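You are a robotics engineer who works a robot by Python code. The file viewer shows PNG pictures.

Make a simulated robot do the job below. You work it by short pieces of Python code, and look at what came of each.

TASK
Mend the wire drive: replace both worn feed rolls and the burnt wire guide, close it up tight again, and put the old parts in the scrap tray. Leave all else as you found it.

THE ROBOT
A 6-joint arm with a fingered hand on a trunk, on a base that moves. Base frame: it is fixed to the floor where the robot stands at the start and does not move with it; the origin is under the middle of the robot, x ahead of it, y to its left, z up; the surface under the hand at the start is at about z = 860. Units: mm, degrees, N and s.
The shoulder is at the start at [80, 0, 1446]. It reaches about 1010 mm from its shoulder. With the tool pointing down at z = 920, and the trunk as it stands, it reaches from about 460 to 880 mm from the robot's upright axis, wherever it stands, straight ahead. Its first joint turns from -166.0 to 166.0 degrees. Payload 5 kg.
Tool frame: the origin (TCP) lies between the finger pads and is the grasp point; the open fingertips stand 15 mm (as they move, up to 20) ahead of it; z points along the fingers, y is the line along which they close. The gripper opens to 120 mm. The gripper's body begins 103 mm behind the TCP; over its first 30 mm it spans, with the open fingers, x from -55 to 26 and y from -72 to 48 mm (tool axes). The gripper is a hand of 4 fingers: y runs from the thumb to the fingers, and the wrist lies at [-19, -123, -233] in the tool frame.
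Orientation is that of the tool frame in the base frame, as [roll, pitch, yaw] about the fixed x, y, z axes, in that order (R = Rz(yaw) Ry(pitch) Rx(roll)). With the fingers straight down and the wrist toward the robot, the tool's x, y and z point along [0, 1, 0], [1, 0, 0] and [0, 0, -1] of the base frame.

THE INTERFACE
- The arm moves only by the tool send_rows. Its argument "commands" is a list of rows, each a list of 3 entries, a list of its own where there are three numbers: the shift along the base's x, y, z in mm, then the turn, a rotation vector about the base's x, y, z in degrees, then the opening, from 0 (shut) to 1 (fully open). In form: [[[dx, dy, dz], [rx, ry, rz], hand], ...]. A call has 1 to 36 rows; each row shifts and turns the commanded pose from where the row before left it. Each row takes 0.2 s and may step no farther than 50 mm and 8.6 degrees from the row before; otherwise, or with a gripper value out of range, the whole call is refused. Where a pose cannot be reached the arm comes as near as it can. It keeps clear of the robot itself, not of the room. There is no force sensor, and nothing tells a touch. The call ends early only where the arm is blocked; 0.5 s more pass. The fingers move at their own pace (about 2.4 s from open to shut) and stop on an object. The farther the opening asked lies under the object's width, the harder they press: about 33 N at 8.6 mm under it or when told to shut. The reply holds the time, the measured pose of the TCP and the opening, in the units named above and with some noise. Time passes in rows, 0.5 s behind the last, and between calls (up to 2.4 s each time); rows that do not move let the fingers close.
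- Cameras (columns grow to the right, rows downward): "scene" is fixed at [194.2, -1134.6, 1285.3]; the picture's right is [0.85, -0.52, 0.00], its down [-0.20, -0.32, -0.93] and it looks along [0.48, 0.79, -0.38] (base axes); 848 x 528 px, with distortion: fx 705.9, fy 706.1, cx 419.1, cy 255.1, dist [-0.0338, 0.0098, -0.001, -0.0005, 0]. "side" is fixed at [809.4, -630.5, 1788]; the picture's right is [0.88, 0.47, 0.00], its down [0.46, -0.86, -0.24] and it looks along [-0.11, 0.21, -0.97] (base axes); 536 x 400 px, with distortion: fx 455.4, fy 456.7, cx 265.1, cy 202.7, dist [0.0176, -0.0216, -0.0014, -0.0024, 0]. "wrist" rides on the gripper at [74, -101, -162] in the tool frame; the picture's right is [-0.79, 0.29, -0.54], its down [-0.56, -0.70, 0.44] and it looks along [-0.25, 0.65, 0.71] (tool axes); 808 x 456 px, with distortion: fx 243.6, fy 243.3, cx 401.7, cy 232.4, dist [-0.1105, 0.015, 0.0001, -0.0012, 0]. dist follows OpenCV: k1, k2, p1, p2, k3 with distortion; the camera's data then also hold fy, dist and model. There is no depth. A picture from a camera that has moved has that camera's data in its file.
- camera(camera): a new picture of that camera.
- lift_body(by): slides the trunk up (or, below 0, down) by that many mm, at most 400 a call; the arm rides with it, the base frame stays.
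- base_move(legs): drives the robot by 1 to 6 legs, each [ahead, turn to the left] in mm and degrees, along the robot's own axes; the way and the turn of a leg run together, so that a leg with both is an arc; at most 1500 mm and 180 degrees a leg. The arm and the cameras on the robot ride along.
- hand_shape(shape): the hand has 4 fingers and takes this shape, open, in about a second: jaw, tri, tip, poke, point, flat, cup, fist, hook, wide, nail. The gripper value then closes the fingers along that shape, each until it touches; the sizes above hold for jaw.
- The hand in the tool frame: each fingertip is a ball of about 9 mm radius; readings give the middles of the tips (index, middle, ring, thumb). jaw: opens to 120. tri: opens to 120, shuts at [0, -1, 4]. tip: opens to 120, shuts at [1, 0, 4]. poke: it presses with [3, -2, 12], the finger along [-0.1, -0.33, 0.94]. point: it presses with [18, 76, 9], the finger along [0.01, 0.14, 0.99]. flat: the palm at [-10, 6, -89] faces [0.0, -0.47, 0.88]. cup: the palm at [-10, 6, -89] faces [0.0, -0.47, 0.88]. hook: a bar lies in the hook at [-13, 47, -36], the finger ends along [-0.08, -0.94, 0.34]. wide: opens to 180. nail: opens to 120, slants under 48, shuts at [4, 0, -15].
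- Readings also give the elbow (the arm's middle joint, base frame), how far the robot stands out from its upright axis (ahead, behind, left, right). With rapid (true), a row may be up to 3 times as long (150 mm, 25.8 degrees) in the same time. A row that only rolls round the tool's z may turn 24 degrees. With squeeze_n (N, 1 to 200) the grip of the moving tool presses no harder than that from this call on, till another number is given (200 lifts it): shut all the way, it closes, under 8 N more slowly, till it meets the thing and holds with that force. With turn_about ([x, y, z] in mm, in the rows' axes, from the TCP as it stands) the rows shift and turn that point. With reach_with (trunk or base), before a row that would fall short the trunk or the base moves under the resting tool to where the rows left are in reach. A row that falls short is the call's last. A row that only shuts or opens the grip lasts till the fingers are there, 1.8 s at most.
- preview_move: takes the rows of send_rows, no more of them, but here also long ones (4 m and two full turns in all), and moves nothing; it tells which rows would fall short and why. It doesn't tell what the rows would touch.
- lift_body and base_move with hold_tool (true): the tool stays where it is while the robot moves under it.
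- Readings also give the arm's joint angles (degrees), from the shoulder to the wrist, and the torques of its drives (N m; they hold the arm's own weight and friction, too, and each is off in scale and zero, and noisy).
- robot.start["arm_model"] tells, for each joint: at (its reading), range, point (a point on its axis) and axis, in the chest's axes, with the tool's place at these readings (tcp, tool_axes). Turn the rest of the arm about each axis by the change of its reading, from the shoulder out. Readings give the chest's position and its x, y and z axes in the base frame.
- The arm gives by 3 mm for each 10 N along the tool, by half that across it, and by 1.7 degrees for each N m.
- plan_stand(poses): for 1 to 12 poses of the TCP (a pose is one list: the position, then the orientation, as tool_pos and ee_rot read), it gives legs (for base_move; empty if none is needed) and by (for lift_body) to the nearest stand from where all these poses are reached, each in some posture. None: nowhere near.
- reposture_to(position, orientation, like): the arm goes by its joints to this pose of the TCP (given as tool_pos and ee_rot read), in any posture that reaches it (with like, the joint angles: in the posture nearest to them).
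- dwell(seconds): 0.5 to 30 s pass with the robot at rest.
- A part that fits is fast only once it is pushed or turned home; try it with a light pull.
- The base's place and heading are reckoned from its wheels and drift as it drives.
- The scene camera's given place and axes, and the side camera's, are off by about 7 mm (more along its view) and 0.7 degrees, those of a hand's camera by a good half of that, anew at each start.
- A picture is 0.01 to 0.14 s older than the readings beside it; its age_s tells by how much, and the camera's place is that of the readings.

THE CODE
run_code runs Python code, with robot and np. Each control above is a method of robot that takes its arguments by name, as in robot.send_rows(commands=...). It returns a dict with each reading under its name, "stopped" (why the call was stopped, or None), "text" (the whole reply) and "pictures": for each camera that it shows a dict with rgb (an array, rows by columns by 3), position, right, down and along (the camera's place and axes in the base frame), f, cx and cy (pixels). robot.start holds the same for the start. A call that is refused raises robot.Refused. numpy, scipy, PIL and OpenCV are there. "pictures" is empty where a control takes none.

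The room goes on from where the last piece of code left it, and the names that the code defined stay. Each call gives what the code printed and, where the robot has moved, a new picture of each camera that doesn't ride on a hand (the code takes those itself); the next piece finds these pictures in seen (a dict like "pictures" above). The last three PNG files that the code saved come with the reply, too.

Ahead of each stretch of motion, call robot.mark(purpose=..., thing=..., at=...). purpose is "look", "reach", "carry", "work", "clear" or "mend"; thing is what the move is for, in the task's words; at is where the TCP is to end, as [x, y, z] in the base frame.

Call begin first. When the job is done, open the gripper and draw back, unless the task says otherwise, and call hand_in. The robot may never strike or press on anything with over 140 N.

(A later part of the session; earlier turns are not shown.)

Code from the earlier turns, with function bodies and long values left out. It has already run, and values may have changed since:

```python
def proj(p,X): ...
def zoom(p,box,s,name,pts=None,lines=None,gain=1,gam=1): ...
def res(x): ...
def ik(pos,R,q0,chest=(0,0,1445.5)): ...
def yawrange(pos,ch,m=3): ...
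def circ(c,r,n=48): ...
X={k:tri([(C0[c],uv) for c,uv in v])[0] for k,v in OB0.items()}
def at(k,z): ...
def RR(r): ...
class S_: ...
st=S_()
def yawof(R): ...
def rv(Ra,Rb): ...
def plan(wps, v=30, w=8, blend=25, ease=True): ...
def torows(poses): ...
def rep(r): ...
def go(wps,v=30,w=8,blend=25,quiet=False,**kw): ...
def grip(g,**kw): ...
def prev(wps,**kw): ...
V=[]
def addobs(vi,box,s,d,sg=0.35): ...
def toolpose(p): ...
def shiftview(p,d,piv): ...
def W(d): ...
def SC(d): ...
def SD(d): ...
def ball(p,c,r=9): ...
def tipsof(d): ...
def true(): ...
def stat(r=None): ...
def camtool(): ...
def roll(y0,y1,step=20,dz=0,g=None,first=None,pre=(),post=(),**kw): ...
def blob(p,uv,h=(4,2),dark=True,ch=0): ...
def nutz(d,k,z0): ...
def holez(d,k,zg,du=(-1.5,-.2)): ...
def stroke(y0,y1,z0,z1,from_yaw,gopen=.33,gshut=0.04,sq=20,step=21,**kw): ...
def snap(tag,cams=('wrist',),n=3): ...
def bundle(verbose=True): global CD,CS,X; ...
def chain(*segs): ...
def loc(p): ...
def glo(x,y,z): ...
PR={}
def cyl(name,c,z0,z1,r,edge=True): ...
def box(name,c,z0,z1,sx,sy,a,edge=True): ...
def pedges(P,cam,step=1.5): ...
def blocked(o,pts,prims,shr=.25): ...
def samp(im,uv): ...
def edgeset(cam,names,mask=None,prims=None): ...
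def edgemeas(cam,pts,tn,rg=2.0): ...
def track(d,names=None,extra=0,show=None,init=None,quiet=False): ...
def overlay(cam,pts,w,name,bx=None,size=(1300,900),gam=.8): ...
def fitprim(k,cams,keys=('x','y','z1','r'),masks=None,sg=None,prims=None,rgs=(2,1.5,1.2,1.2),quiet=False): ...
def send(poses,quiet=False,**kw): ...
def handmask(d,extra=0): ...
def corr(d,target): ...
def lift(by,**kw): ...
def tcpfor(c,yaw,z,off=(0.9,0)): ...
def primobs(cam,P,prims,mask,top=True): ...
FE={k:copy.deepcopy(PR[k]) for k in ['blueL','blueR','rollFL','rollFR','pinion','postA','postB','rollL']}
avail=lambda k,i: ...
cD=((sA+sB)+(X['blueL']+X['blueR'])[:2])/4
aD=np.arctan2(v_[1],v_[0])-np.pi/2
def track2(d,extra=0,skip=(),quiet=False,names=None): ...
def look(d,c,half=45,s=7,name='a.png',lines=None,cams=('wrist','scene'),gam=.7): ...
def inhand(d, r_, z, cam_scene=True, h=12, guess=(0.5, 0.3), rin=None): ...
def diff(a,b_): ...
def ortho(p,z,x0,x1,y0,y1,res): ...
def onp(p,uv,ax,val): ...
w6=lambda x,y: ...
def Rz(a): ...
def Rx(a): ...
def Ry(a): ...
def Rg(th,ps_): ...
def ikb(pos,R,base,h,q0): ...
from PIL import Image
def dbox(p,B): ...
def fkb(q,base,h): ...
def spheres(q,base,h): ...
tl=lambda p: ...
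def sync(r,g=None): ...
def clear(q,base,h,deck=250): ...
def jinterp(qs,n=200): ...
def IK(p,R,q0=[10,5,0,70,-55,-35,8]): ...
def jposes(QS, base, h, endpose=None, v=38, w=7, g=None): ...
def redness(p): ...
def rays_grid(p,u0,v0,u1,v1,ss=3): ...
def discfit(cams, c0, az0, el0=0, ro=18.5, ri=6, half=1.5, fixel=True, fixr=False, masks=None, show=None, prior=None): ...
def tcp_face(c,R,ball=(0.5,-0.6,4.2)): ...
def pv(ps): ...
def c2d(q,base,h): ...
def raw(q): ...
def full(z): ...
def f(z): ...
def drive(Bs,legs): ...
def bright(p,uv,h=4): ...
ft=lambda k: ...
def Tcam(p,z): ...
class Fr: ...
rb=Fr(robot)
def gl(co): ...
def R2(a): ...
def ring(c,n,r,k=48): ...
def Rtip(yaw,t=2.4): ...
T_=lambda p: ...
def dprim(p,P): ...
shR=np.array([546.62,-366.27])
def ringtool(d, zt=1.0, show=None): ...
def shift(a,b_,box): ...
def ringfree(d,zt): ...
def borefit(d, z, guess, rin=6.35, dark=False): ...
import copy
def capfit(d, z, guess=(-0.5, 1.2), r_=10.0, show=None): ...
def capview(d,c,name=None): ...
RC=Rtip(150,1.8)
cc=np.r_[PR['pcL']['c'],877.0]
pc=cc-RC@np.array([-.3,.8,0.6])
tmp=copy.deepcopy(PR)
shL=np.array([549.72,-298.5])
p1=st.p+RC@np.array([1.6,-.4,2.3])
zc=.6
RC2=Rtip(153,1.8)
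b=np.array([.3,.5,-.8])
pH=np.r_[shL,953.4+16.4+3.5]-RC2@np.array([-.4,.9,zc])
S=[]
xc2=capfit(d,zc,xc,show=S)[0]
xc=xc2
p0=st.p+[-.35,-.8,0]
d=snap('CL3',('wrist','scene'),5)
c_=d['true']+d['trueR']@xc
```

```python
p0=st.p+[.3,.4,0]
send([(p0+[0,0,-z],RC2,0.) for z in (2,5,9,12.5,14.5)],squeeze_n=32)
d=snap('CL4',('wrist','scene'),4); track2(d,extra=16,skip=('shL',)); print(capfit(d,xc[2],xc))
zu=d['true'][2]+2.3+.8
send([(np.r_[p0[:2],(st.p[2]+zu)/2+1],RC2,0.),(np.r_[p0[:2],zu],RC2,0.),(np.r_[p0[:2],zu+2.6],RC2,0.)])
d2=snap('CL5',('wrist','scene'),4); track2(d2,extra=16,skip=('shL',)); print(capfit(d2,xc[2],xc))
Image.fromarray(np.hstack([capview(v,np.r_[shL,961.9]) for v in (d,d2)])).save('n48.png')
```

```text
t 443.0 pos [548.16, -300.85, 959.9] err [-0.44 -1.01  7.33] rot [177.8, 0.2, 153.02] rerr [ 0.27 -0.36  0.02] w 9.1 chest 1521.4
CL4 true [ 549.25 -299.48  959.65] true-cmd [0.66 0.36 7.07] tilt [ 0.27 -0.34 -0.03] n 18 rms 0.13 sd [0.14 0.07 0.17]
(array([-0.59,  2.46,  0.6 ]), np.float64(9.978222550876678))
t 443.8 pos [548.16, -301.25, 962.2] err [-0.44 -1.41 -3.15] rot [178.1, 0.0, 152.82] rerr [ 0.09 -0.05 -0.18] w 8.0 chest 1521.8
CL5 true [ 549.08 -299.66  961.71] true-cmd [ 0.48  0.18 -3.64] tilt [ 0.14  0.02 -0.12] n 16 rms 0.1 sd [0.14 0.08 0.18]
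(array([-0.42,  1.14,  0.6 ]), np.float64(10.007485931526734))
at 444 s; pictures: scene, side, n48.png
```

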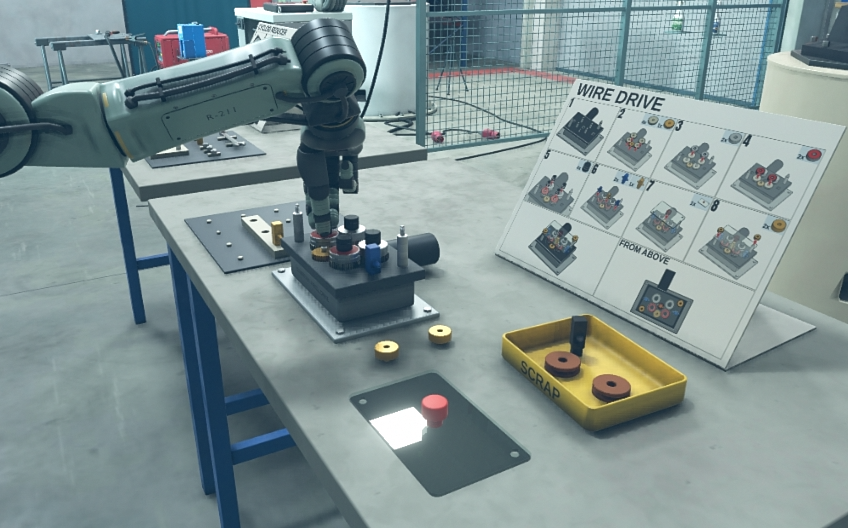

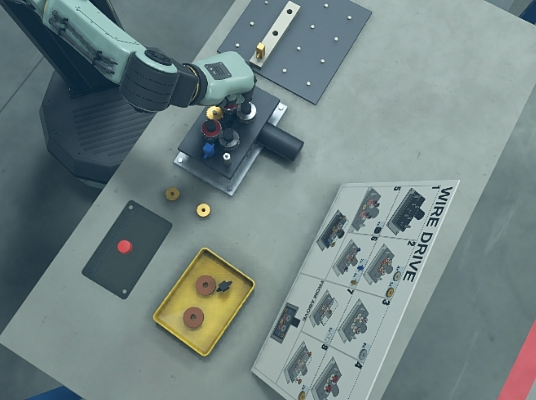

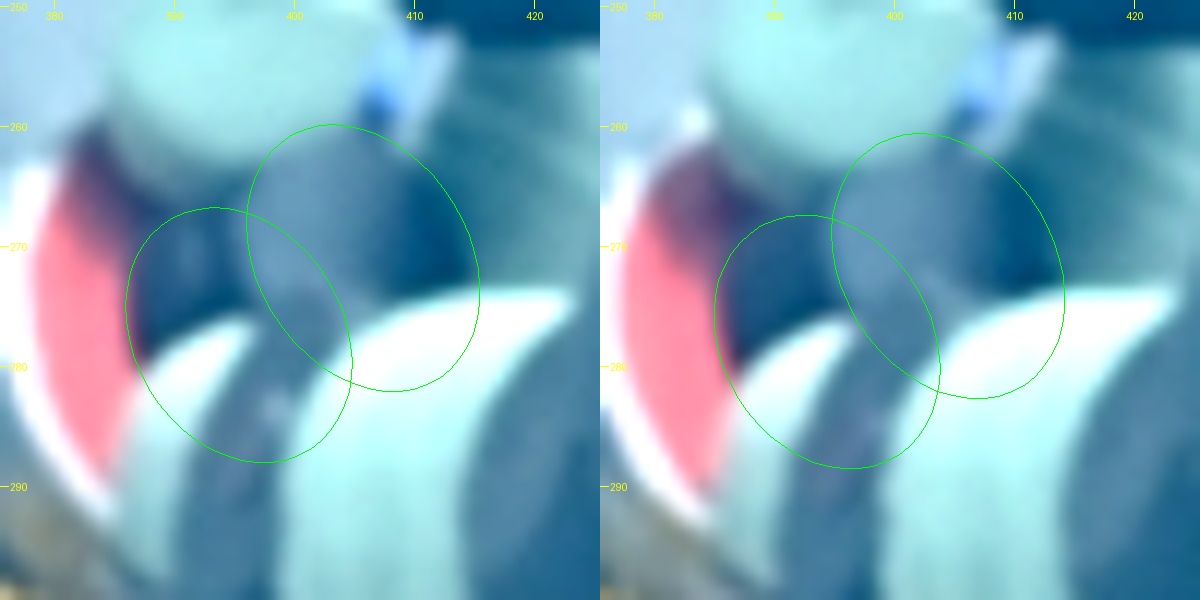

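```python
def zaxis(v,sh,zg,guess):
    c=capfit(v,zg,guess)[0]; P_=v['true']+v['trueR']@c; o=v['cam']['position']; dd=(P_-o); t=((sh-o[:2])@dd[:2])/(dd[:2]@dd[:2]); q=o+t*dd
    return round(q[2],2),round(np.linalg.norm(q[:2]-sh),2)
for i,v in enumerate(V):
    if v['tag'] in('CR1','CR2','CR3','CR4b','CR5','CR6','CR7','CR8','CR9','CL1','CL2','CL3','CL4','CL5') and 'true' in v and v['true'][2]>950:
        sh=shR if v['tag'][1]=='R' else shL; g=v['trueR'].T@(np.r_[sh,962 if v['true'][2]<965 else v['true'][2]]-v['true'])
        print(i,v['tag'],v['true'].round(1),zaxis(v,sh,g[2],g[:2]))
print('old roll R',shift(V[52],V[53],(393,262,412,282)),'old roll L',shift(V[62],V[63],(393,262,412,282)))
Image.fromarray(np.hstack([np.array(zoom(W(V[i]),(370,240,435,310),6,None,gam=.7)) for i in (52,53,62,63)])).save('n49.png')
```

```text
45 CR1 [ 547.3 -367.5  961. ] (np.float64(961.99), np.float64(0.16))
46 CR2 [ 547.7 -367.7  960.1] (np.float64(961.58), np.float64(0.1))
47 CR3 [ 546.8 -367.2  964. ] (np.float64(965.76), np.float64(0.24))
56 CL1 [ 549.9 -301.2  961.5] (np.float64(961.54), np.float64(0.12))
57 CL2 [ 550.  -301.4  961.3] (np.float64(961.25), np.float64(0.44))
58 CL4 [ 550.4 -300.6 1009.8] (np.float64(1010.49), np.float64(0.32))
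108 CR2 [ 546.1 -366.3  974. ] (np.float64(975.29), np.float64(0.28))
109 CR3 [ 546.4 -366.3  968.2] (np.float64(970.07), np.float64(0.21))
110 CR4b [ 546.  -366.9  965.5] (np.float64(965.28), np.float64(0.6))
111 CR5 [ 545.9 -366.8  960.1] (np.float64(960.88), np.float64(0.22))
112 CR6 [ 545.6 -367.1  961.8] (np.float64(961.08), np.float64(0.06))
113 CR7 [ 546.  -366.7  963.5] (np.float64(963.34), np.float64(0.33))
114 CR8 [ 547.9 -367.8  961.8] (np.float64(960.69), np.float64(0.71))
115 CR9 [ 547.1 -368.4  964.5] (np.float64(960.82), np.float64(0.63))
118 CL2 [ 548.9 -298.8  973.9] (np.float64(973.77), np.float64(0.25))
119 CL3 [ 549.  -298.9  966.3] (np.float64(966.42), np.float64(0.21))
120 CL4 [ 549.3 -299.5  959.6] (np.float64(960.87), np.float64(0.03))
121 CL5 [ 549.1 -299.7  961.7] (np.float64(961.24), np.float64(0.49))
old roll R [-0.58  0.96] old roll L [-0.35  0.44]
at 444 s; pictures: n49.png
```

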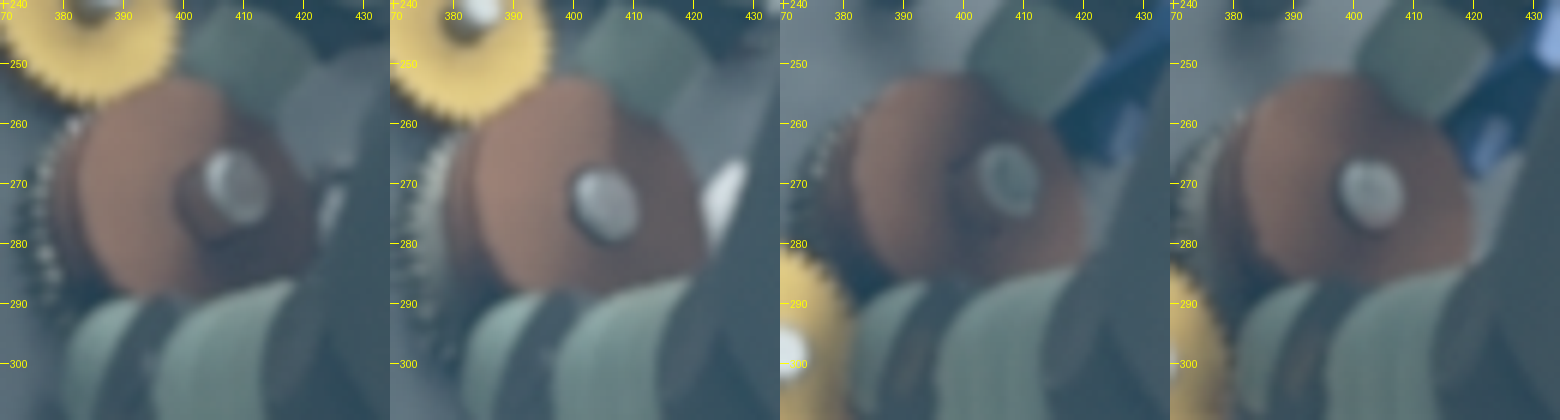

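```python
G={v['tag']:v for v in V}
box('gnew',X['gnew'],879.7,915.5,14,14,aD)
vs=[G[t] for t in ('lay0','lay1b','CL2')]
fitprim('gnew',[v['cam'] for v in vs]+[SC(G['CL2'])],keys=('x','y','z1','a'),masks=[handmask(v,16) for v in vs]+[None],sg=[3,3,3,10])
cyl('capL',shL,945,961.5,10); FE.pop('shL')
gN=np.r_[PR['gnew']['c'],PR['gnew']['z1']]; yG=90+np.degrees(PR['gnew']['a']); print(gN,yG)
b=np.array([.3,.6,-.6]); p0=st.p.copy()
rb.mark('clear','left roll cap',p0+[0,0,45])
send([(p0+[0,0,-2.8],RC2,.19),(p0+[0,0,4],RC2,.2),(p0+[0,0,22],RC2,.22)],quiet=True,squeeze_n=20)
rb.mark('reach','new wire guide',gN+[0,0,-4])
go([((548,-285,1008),Rtip(146,1.8),.3),((543,-205,1005),Rtip(112,2),.5),((540,-160,975),Rtip(yG+4,2),.7)],v=30,w=8,blend=15)
r=rb.hand_shape(shape='tip'); st.last=r; st.g=1.
RG=Rtip(yG,2.0)
ps=plan([(gN+[0,-3,30]-b,RG,None),(gN+[0,0,8]-b,RG,None)],v=9,blend=6); ps=[(p,R,max(.27,1-.09*(i+1))) for i,(p,R,g) in enumerate(ps)]; print(len(ps),ps[-1][2])
send(ps)
d=snap('GN0',('wrist','scene','side'),6); track2(d)
def boxl(P,z0=None):
    cs=[P['c']+R2(P['a'])@(P['s']*np.array(s)) for s in [(1,1),(-1,1),(-1,-1),(1,-1),(1,1)]]
    return [np.array([np.r_[c,z] for c in cs]) for z in (P['z1'],P['z0'])]
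look(d,gN-[0,0,12],40,7,'n50.png',lines=boxl(PR['gnew']));
```

```text
gnew {'x': 539.35, 'y': -142.62, 'z1': 915.23, 'a': -2.59} d [ 0.19  0.05 -0.27  0.02] n [66, 66, 88, 82]
[ 539.35 -142.62  915.23] 87.4052022753033
t 448.0 pos [538.31, -161.03, 974.0] err [-1.69 -1.03 -1.  ] rot [177.8, 0.0, 91.42] rerr [ 0.   -0.2   0.01] w 84.3 chest 1521.2
7 0.37
t 451.2 pos [538.15, -142.73, 923.3] err [-0.9   0.49 -0.53] rot [178.1, 0.0, 87.62] rerr [0.   0.1  0.21] w 47.8 chest 1521.2
GN0 true [ 539.14 -142.38  923.04] true-cmd [ 0.09  0.85 -0.79] tilt [0.   0.17 0.26] n 14 rms 0.17 sd [0.11 0.13 0.15]
at 451 s; pictures: scene, side, n50.png
```

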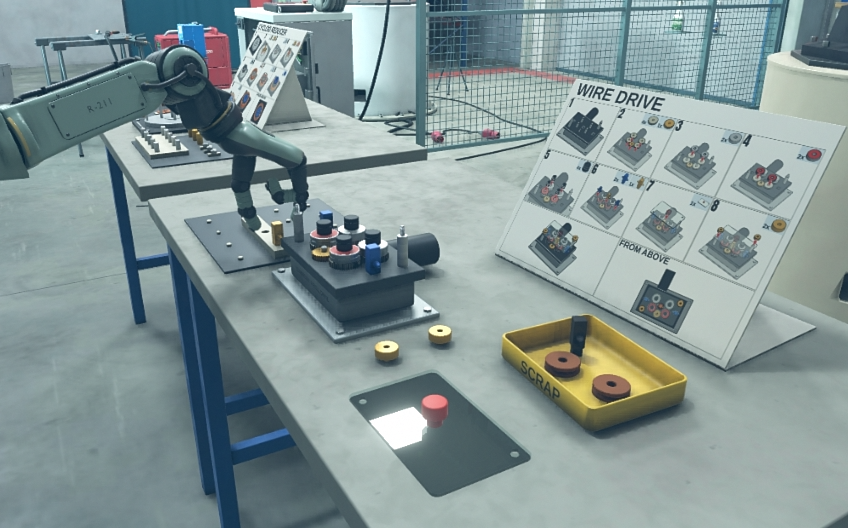

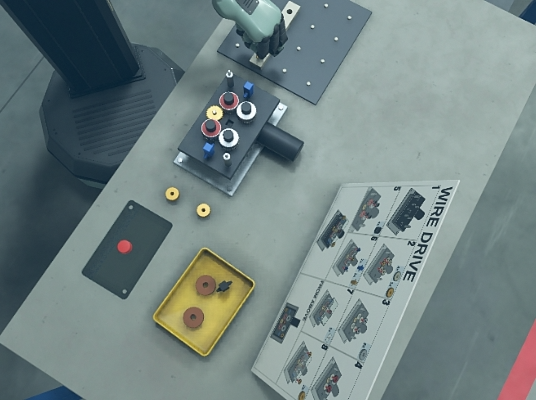

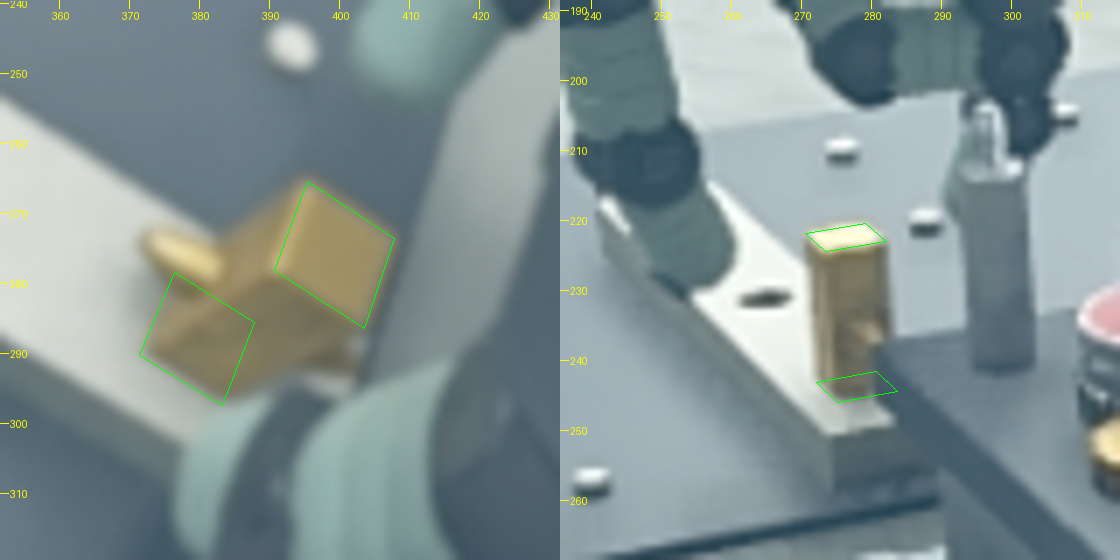

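```python
tmp=copy.deepcopy(PR)
for k in ('capR','capL','capFR','capFL'): fitprim(k,[SC(d)],keys=('z',),prims=tmp)
b=d['true']-st.p; pg=gN-RG@np.array([.8,-.6,-4.2])
go([(pg-b,RG,.22)],v=4.5,quiet=True)
d=snap('GN1',('wrist',),4); track2(d); e=pg-d['true']; print('err',e)
p1=st.p+(e*[1,1,0] if np.linalg.norm(e[:2])>.7 else 0)
send([(p1,RG,0.)],squeeze_n=22)
d=snap('GN2',('wrist','scene'),6); track2(d,extra=14); print(st.last['fingertips'],d['trueR'].T@(gN-d['true']))
look(d,gN-[0,0,12],32,9,'n51.png',lines=boxl(PR['gnew']));
```

```text
capR {'z': 962.07} d [0.17] n [50]
capL {'z': 961.97} d [0.47] n [54]
capFR {'z': 962.0} d [-0.1] n [54]
capFL {'z': 962.0} d [-0.09] n [58]
GN1 true [ 539.53 -143.35  910.24] true-cmd [-0.44  0.95 -1.6 ] tilt [0.07 0.2  0.24] n 13 rms 0.14 sd [0.11 0.11 0.14]
err [ 0.53 -0.1   0.81]
t 454.0 pos [537.59, -140.52, 912.1] err [-2.38  3.78  0.26] rot [177.9, -0.4, 87.72] rerr [ 0.4  -0.12  0.31] w 9.1 chest 1521.9
GN2 true [ 539.39 -140.66  911.93] true-cmd [-0.58  3.64  0.1 ] tilt [ 0.36 -0.09  0.3 ] n 13 rms 0.18 sd [0.11 0.12 0.14]
[[7.4, 2.8, 1.5], [-11.0, -3.3, -62.6], [-32.9, -8.1, -71.8], [-2.8, -7.7, 1.5]] [-1.94  0.15 -3.3 ]
at 454 s; pictures: scene, side, n51.png
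```

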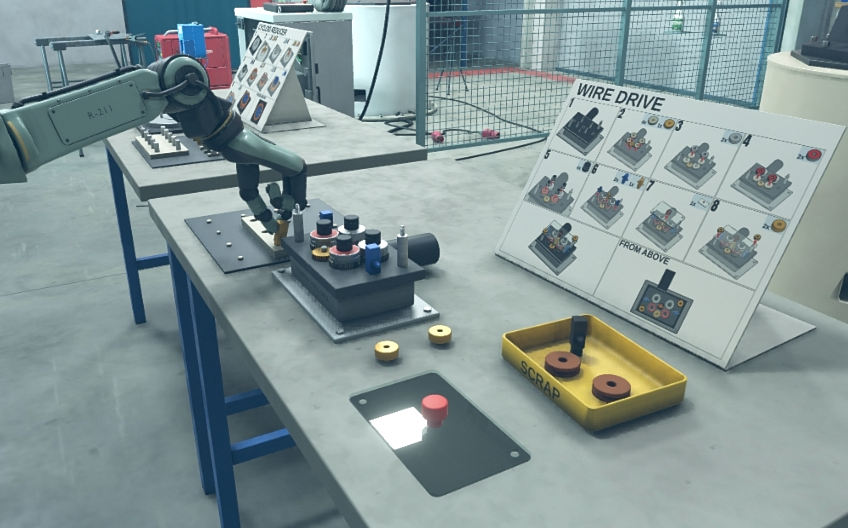

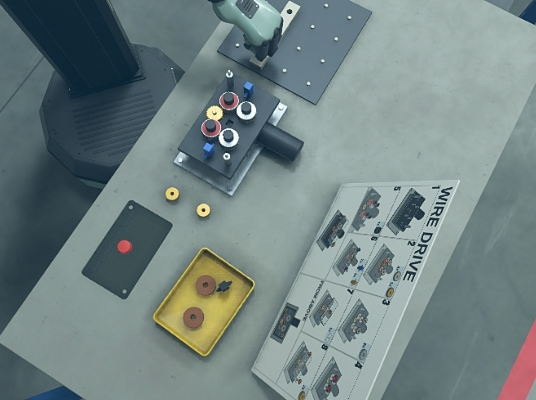

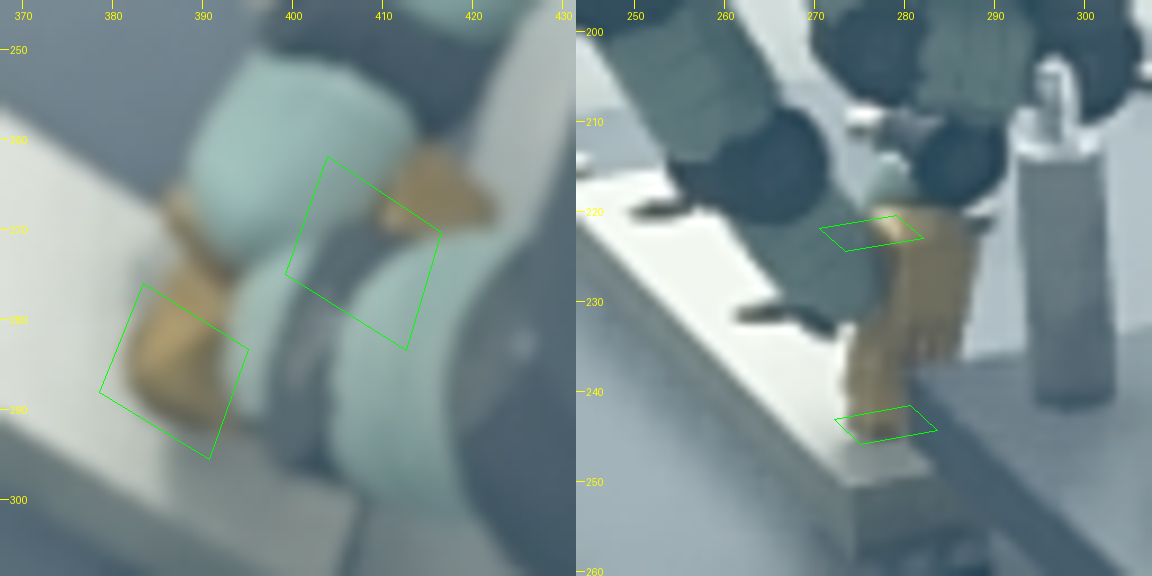

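```python
d=snap('GN3',('wrist','scene','side'),8); track2(d,extra=14)
look(d,gN-[0,0,12],36,9,'n52.png',cams=('wrist','scene','side'),gam=.6)
Image.fromarray(np.hstack([np.array(zoom(W(v),(365,235,440,310),8,None,gam=.6)) for v in (G['G2'],G['G3'],V[-3])])).save('n53.png')
print(G['G2']['r']['fingertips'],G['G3']['r']['fingertips'],V[-3]['r']['fingertips'],V[-3]['tag'])
```

```text
GN3 true [ 539.4  -140.66  911.93] true-cmd [-0.58  3.64  0.09] tilt [ 0.36 -0.09  0.31] n 13 rms 0.18 sd [0.11 0.12 0.14]
[[1.3, 22.8, 4.6], [-10.8, -4.0, -56.0], [-32.9, -8.2, -64.5], [-0.3, -23.8, 4.5]] [[2.6, 12.9, 4.8], [-11.1, -4.4, -63.2], [-32.6, -8.0, -71.6], [-0.4, -13.1, 3.2]] [[0.9, 20.8, 4.2], [-12.2, -5.0, -55.8], [-33.6, -8.4, -65.7], [0.3, -22.4, 2.3]] GN1
at 454 s; pictures: n52.png, n53.png
```

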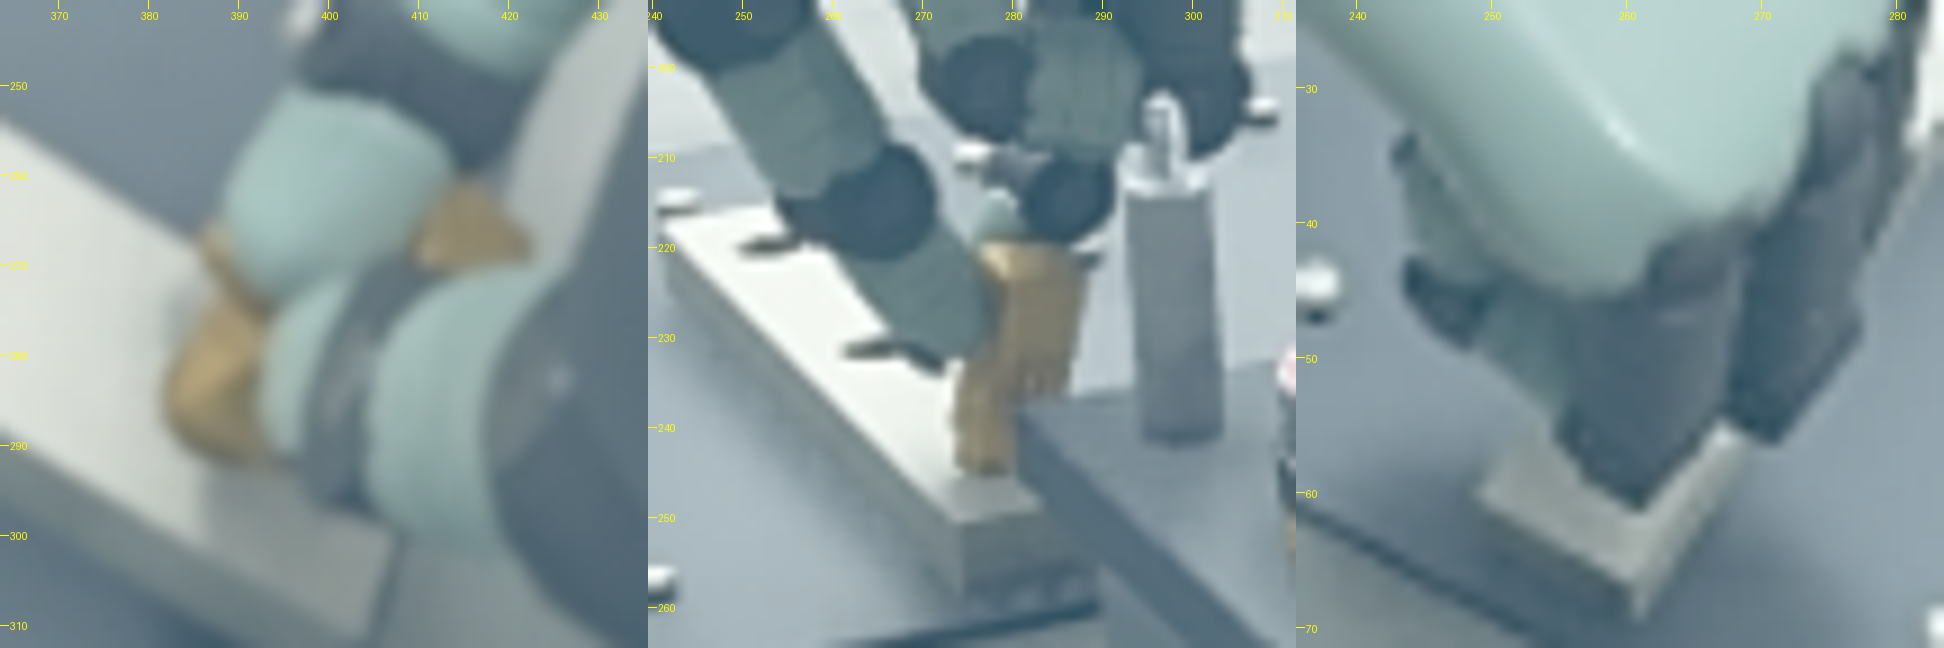

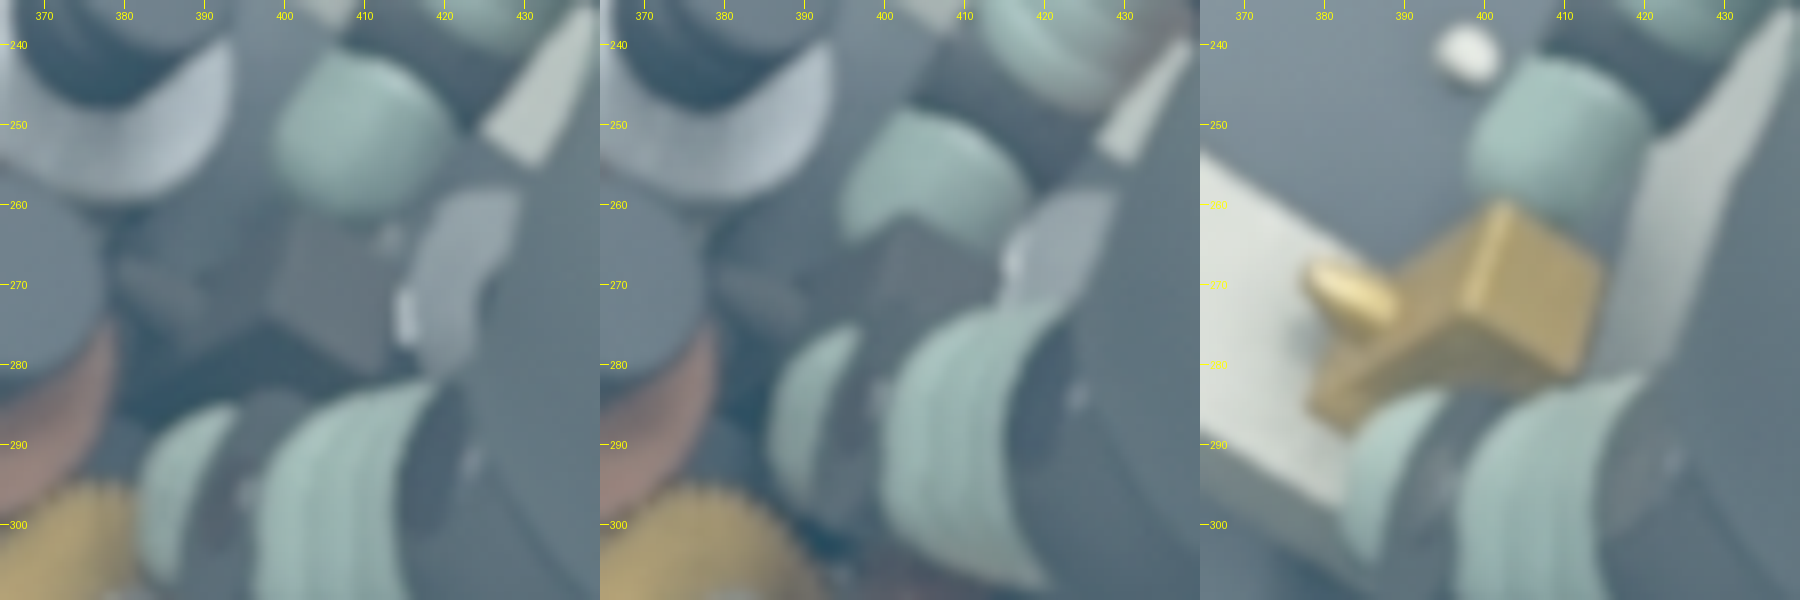

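```python
def brass(p):
    a=p['rgb'].astype(float); return (a[:,:,0]-a[:,:,2])/(a[:,:,0]+a[:,:,2]+20)
def bz(p,box,s,lines=None):
    im=np.clip((brass(p)+.15)/.4,0,1)*255; return np.array(zoom(np.repeat(im[:,:,None],3,2).astype(np.uint8),box,s,None,lines=None if lines is None else [proj(p,l) for l in lines]))
dG0=G['GN0'] if 'GN0' in G else [v for v in V if v['tag']=='GN0'][0]
Image.fromarray(np.hstack([bz(d['cam'],(370,250,430,300),12),bz(SC(d),(260,205,300,255),12),bz(SC(dG0),(260,205,300,255),12)])).save('n54.png')
Image.fromarray(np.hstack([np.array(zoom(SC(v),(262,210,298,254),18,None,gam=.6)) for v in (d,dG0)])).save('n55.png')
# the old guide out of its socket
Image.fromarray(np.hstack([look(G['G5'],G['G5']['true']-[0,0,25],30,10,None,cams=('wrist','scene'),gam=.5),look(d,[716,-625,885],30,10,None,cams=('scene',),gam=.5)])).save('n56.png')
```

```text
at 454 s; pictures: n54.png, n55.png, n56.png
```

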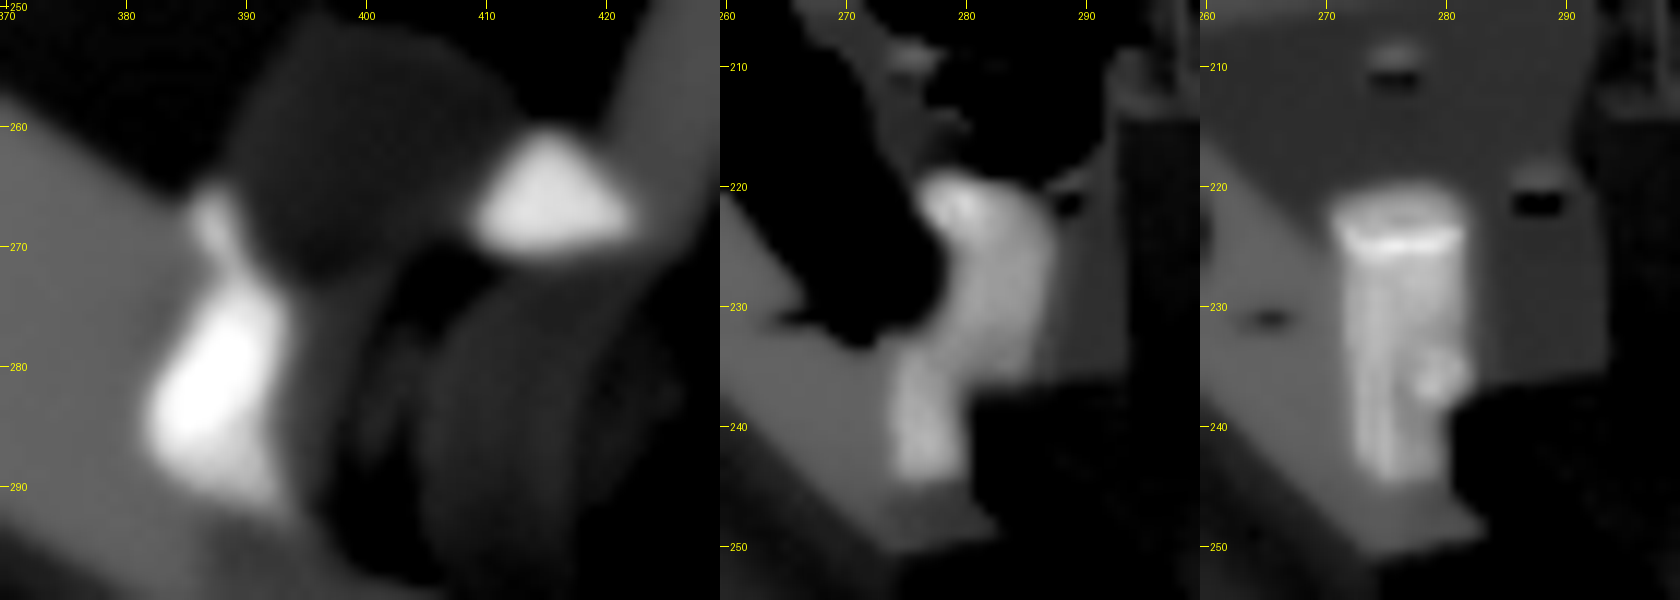

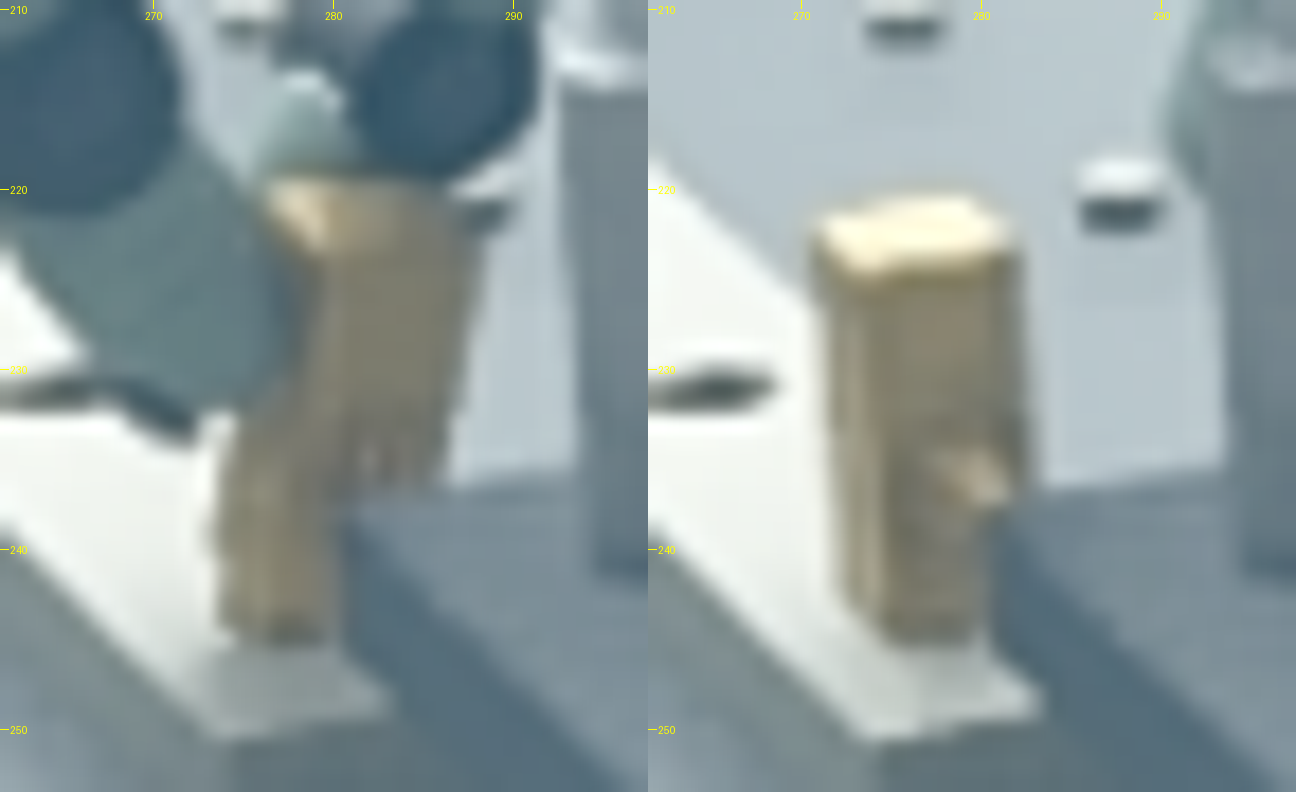

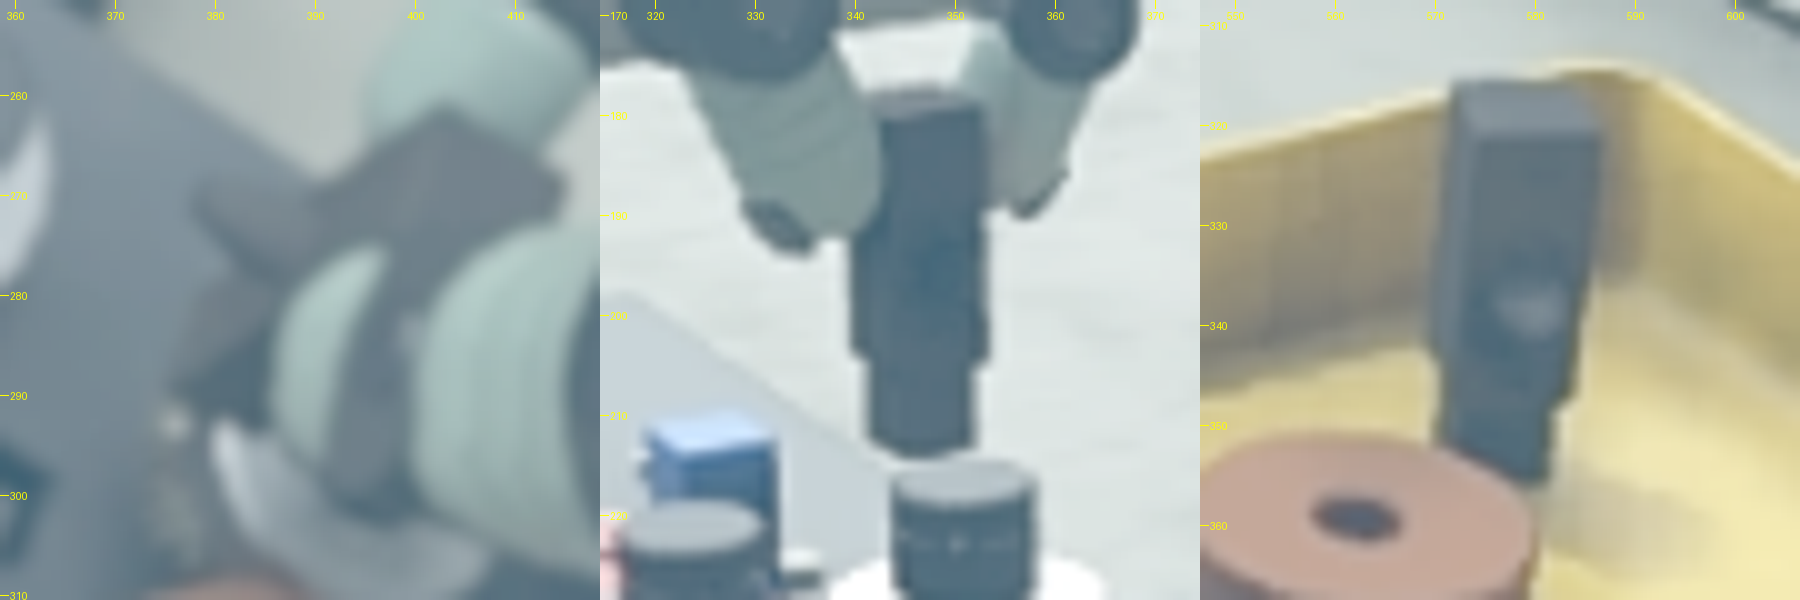

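```python
rb.mark('mend','new wire guide',st.p)
send([(st.p,RG,.27)],squeeze_n=7)
d=snap('GN4',('wrist','scene'),8); track2(d,extra=14); print(st.last['fingertips'])
look(d,gN-[0,0,12],32,9,'n57.png',lines=boxl(PR['gnew']));
```

```text
t 455.6 pos [538.43, -143.93, 910.7] err [-1.54  0.37 -1.14] rot [178.1, -0.1, 87.72] rerr [0.1  0.1  0.31] w 32.9 chest 1520.7
GN4 true [ 540.1  -143.74  910.32] true-cmd [ 0.13  0.56 -1.52] tilt [0.08 0.17 0.27] n 13 rms 0.18 sd [0.11 0.12 0.14]
[[-0.2, 26.8, 5.5], [-11.6, -3.7, -55.3], [-32.8, -7.6, -66.1], [-1.3, -26.1, 3.2]]
at 456 s; pictures: scene, side, n57.png
```

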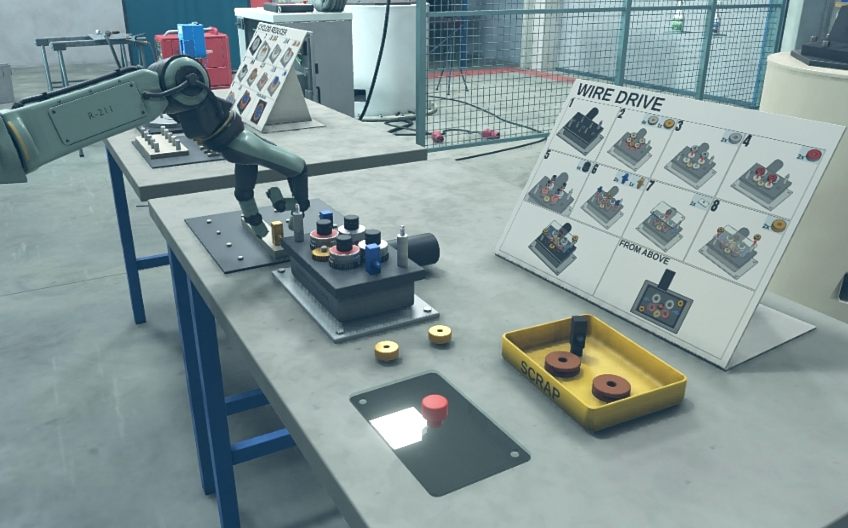

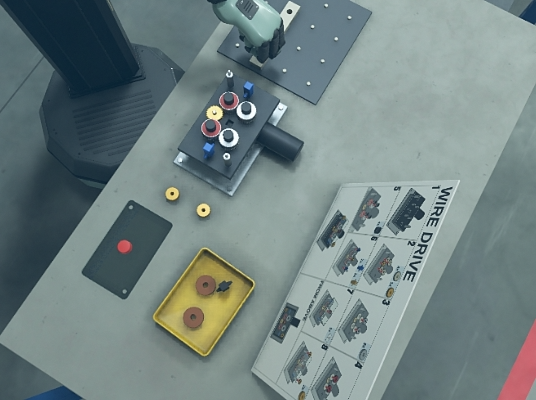

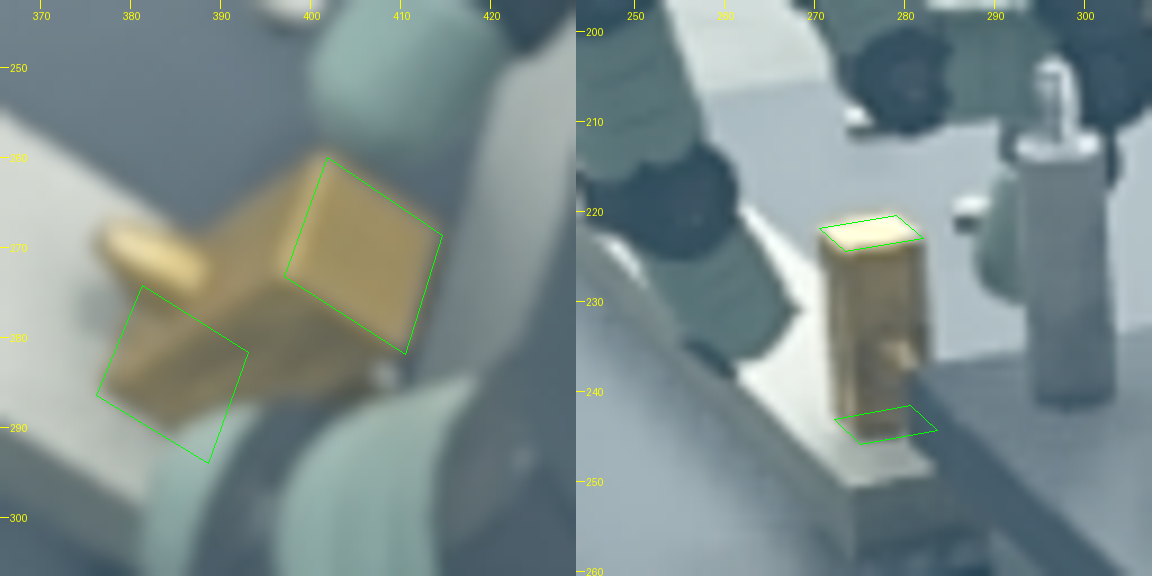

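```python
fitprim('gnew',[d['cam'],SC(d)],keys=('x','y','z1','a'),masks=[handmask(d),None],sg=[3,3,3,10])
gN=np.r_[PR['gnew']['c'],PR['gnew']['z1']]; print(d['trueR'].T@(gN-d['true']))
rb.mark('reach','new wire guide',st.p)
p1=st.p+[0,0,1.0]
send([(p1,RG,.17),(p1,RG,0.)],squeeze_n=7)
d=snap('GN5',('wrist','scene'),8); track2(d,extra=14); print(st.last['fingertips'],d['trueR'].T@(gN-d['true']))
look(d,gN-[0,0,12],32,9,'n58.png',lines=boxl(PR['gnew']));
```

```text
gnew {'x': 539.45, 'y': -141.91, 'z1': 915.26, 'a': -1.02} d [0.1  0.71 0.04 1.57] n [50, 78]
[ 1.81 -0.56 -4.96]
t 458.1 pos [537.91, -144.82, 911.2] err [-2.06 -0.52 -1.64] rot [178.1, -0.1, 87.72] rerr [0.1  0.1  0.31] w 10.1 chest 1520.7
GN5 true [ 540.34 -143.68  911.55] true-cmd [ 0.37  0.62 -1.29] tilt [0.06 0.14 0.28] n 13 rms 0.17 sd [0.11 0.12 0.14]
[[1.6, 11.6, 5.5], [-11.0, -3.4, -69.5], [-32.8, -6.0, -77.7], [-0.2, -18.1, 3.6]] [ 1.73 -0.84 -3.74]
at 458 s; pictures: scene, side, n58.png
```

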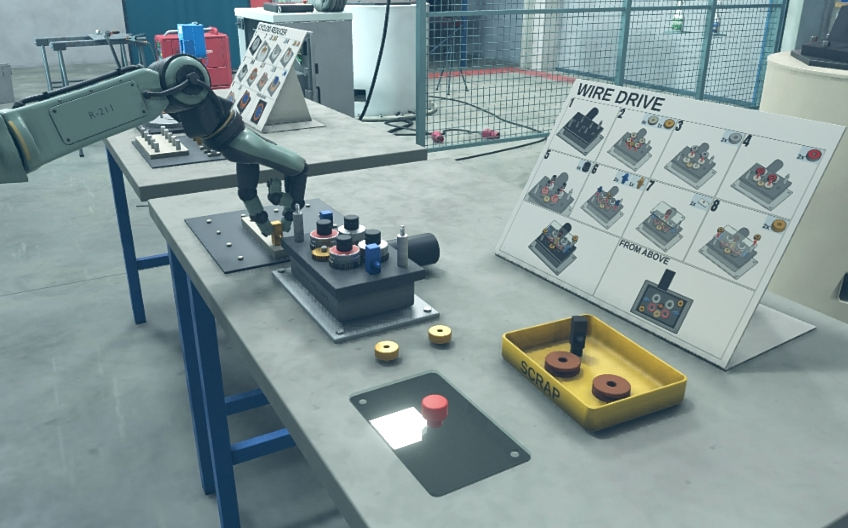

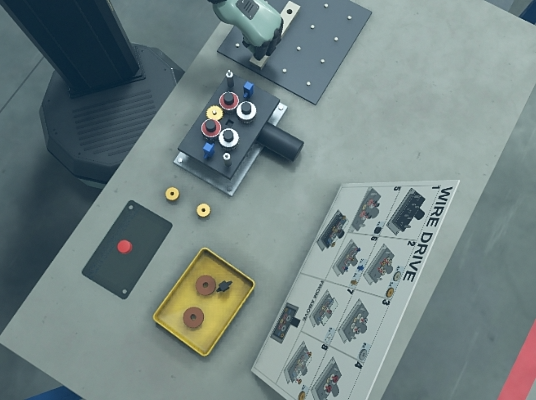

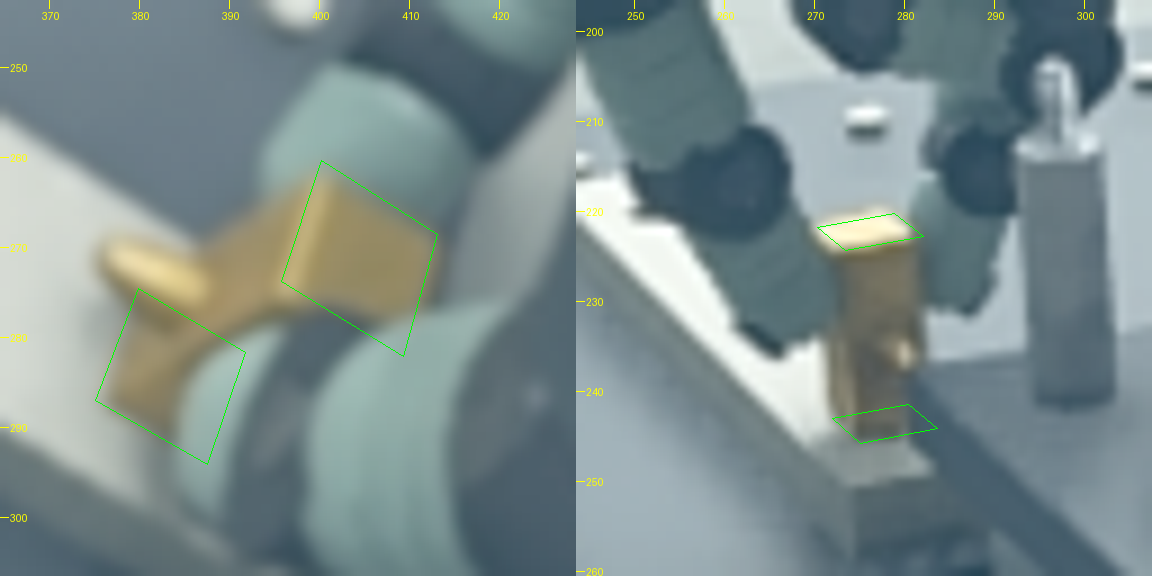

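```python
rb.mark('carry','new wire guide',np.r_[cD,957])
p1=st.p.copy()
send([(p1+[0,0,z],RG,0.) for z in (1,4,9,15,22)],squeeze_n=10)
d=snap('GN6',('wrist','scene'),8); track2(d,extra=14); print(st.last['fingertips'])
# full 3-D model of the guide, fitted to its edges
def gmodel(x):
    R=Rz(x[5])@Rx(x[3])@Ry(x[4]); o=np.array(x[:3]); E=[]
    def bx(h,z0,z1,top):
        c=[np.array([sx*h,sy*h]) for sx,sy in ((1,1),(-1,1),(-1,-1),(1,-1))]
        for i in range(4):
            a,b_=c[i],c[(i+1)%4]; n=np.r_[(a+b_)/2/h,0]; p_=c[i-1]; n0=np.r_[(a+p_)/2/h,0]
            E.append((np.r_[a,z0],np.r_[a,z1],n,n0,'v'))
            if top: E.append((np.r_[a,z1],np.r_[b_,z1],n,np.array([0,0,1.]),'t'))
            E.append((np.r_[a,z0],np.r_[b_,z0],n,np.array([0,0,-1.]),'b'))
    bx(7,-35.6,0,True); bx(5.5,-47.6,-35.6,False)
    return [(o+R@a,o+R@b_,R@n1,R@n2,k) for a,b_,n1,n2,k in E],R
def glines(x,cam=None):
    E,R=gmodel(x)
    return [np.array([a,b_]) for a,b_,n1,n2,k in E if cam is None or max(n1@(cam['position']-a),n2@(cam['position']-a))>0]
def gshow(d,x,name,half=30,s=10):
    ims=[]
    for cam in (d['cam'],SC(d)):
        u,v=proj(cam,np.array(x[:3])-[0,0,22])[0].astype(int); ims.append(np.array(zoom(cam,(u-half,v-half,u+half,v+half),s,None,lines=[proj(cam,l) for l in glines(x,cam)],gam=.65)))
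    Image.fromarray(np.hstack(ims)).save(name)
xg=np.r_[d['true']+d['trueR']@np.array([1.3,-1.5,-3.7]),0,0,-1.]
gshow(d,xg,'n59.png')
```

```text
t 459.4 pos [539.33, -143.85, 935.5] err [-0.64  0.45  0.66] rot [178.0, -0.1, 87.72] rerr [ 0.1  -0.    0.31] w 9.1 chest 1520.7
GN6 true [ 540.6  -144.17  934.73] true-cmd [ 0.63  0.13 -0.11] tilt [0.11 0.14 0.32] n 15 rms 0.18 sd [0.11 0.13 0.15]
[[2.0, 12.3, 5.9], [-11.0, -3.4, -69.5], [-33.0, -5.7, -78.1], [0.2, -17.5, 2.9]]
at 459 s; pictures: scene, side, n59.png
```

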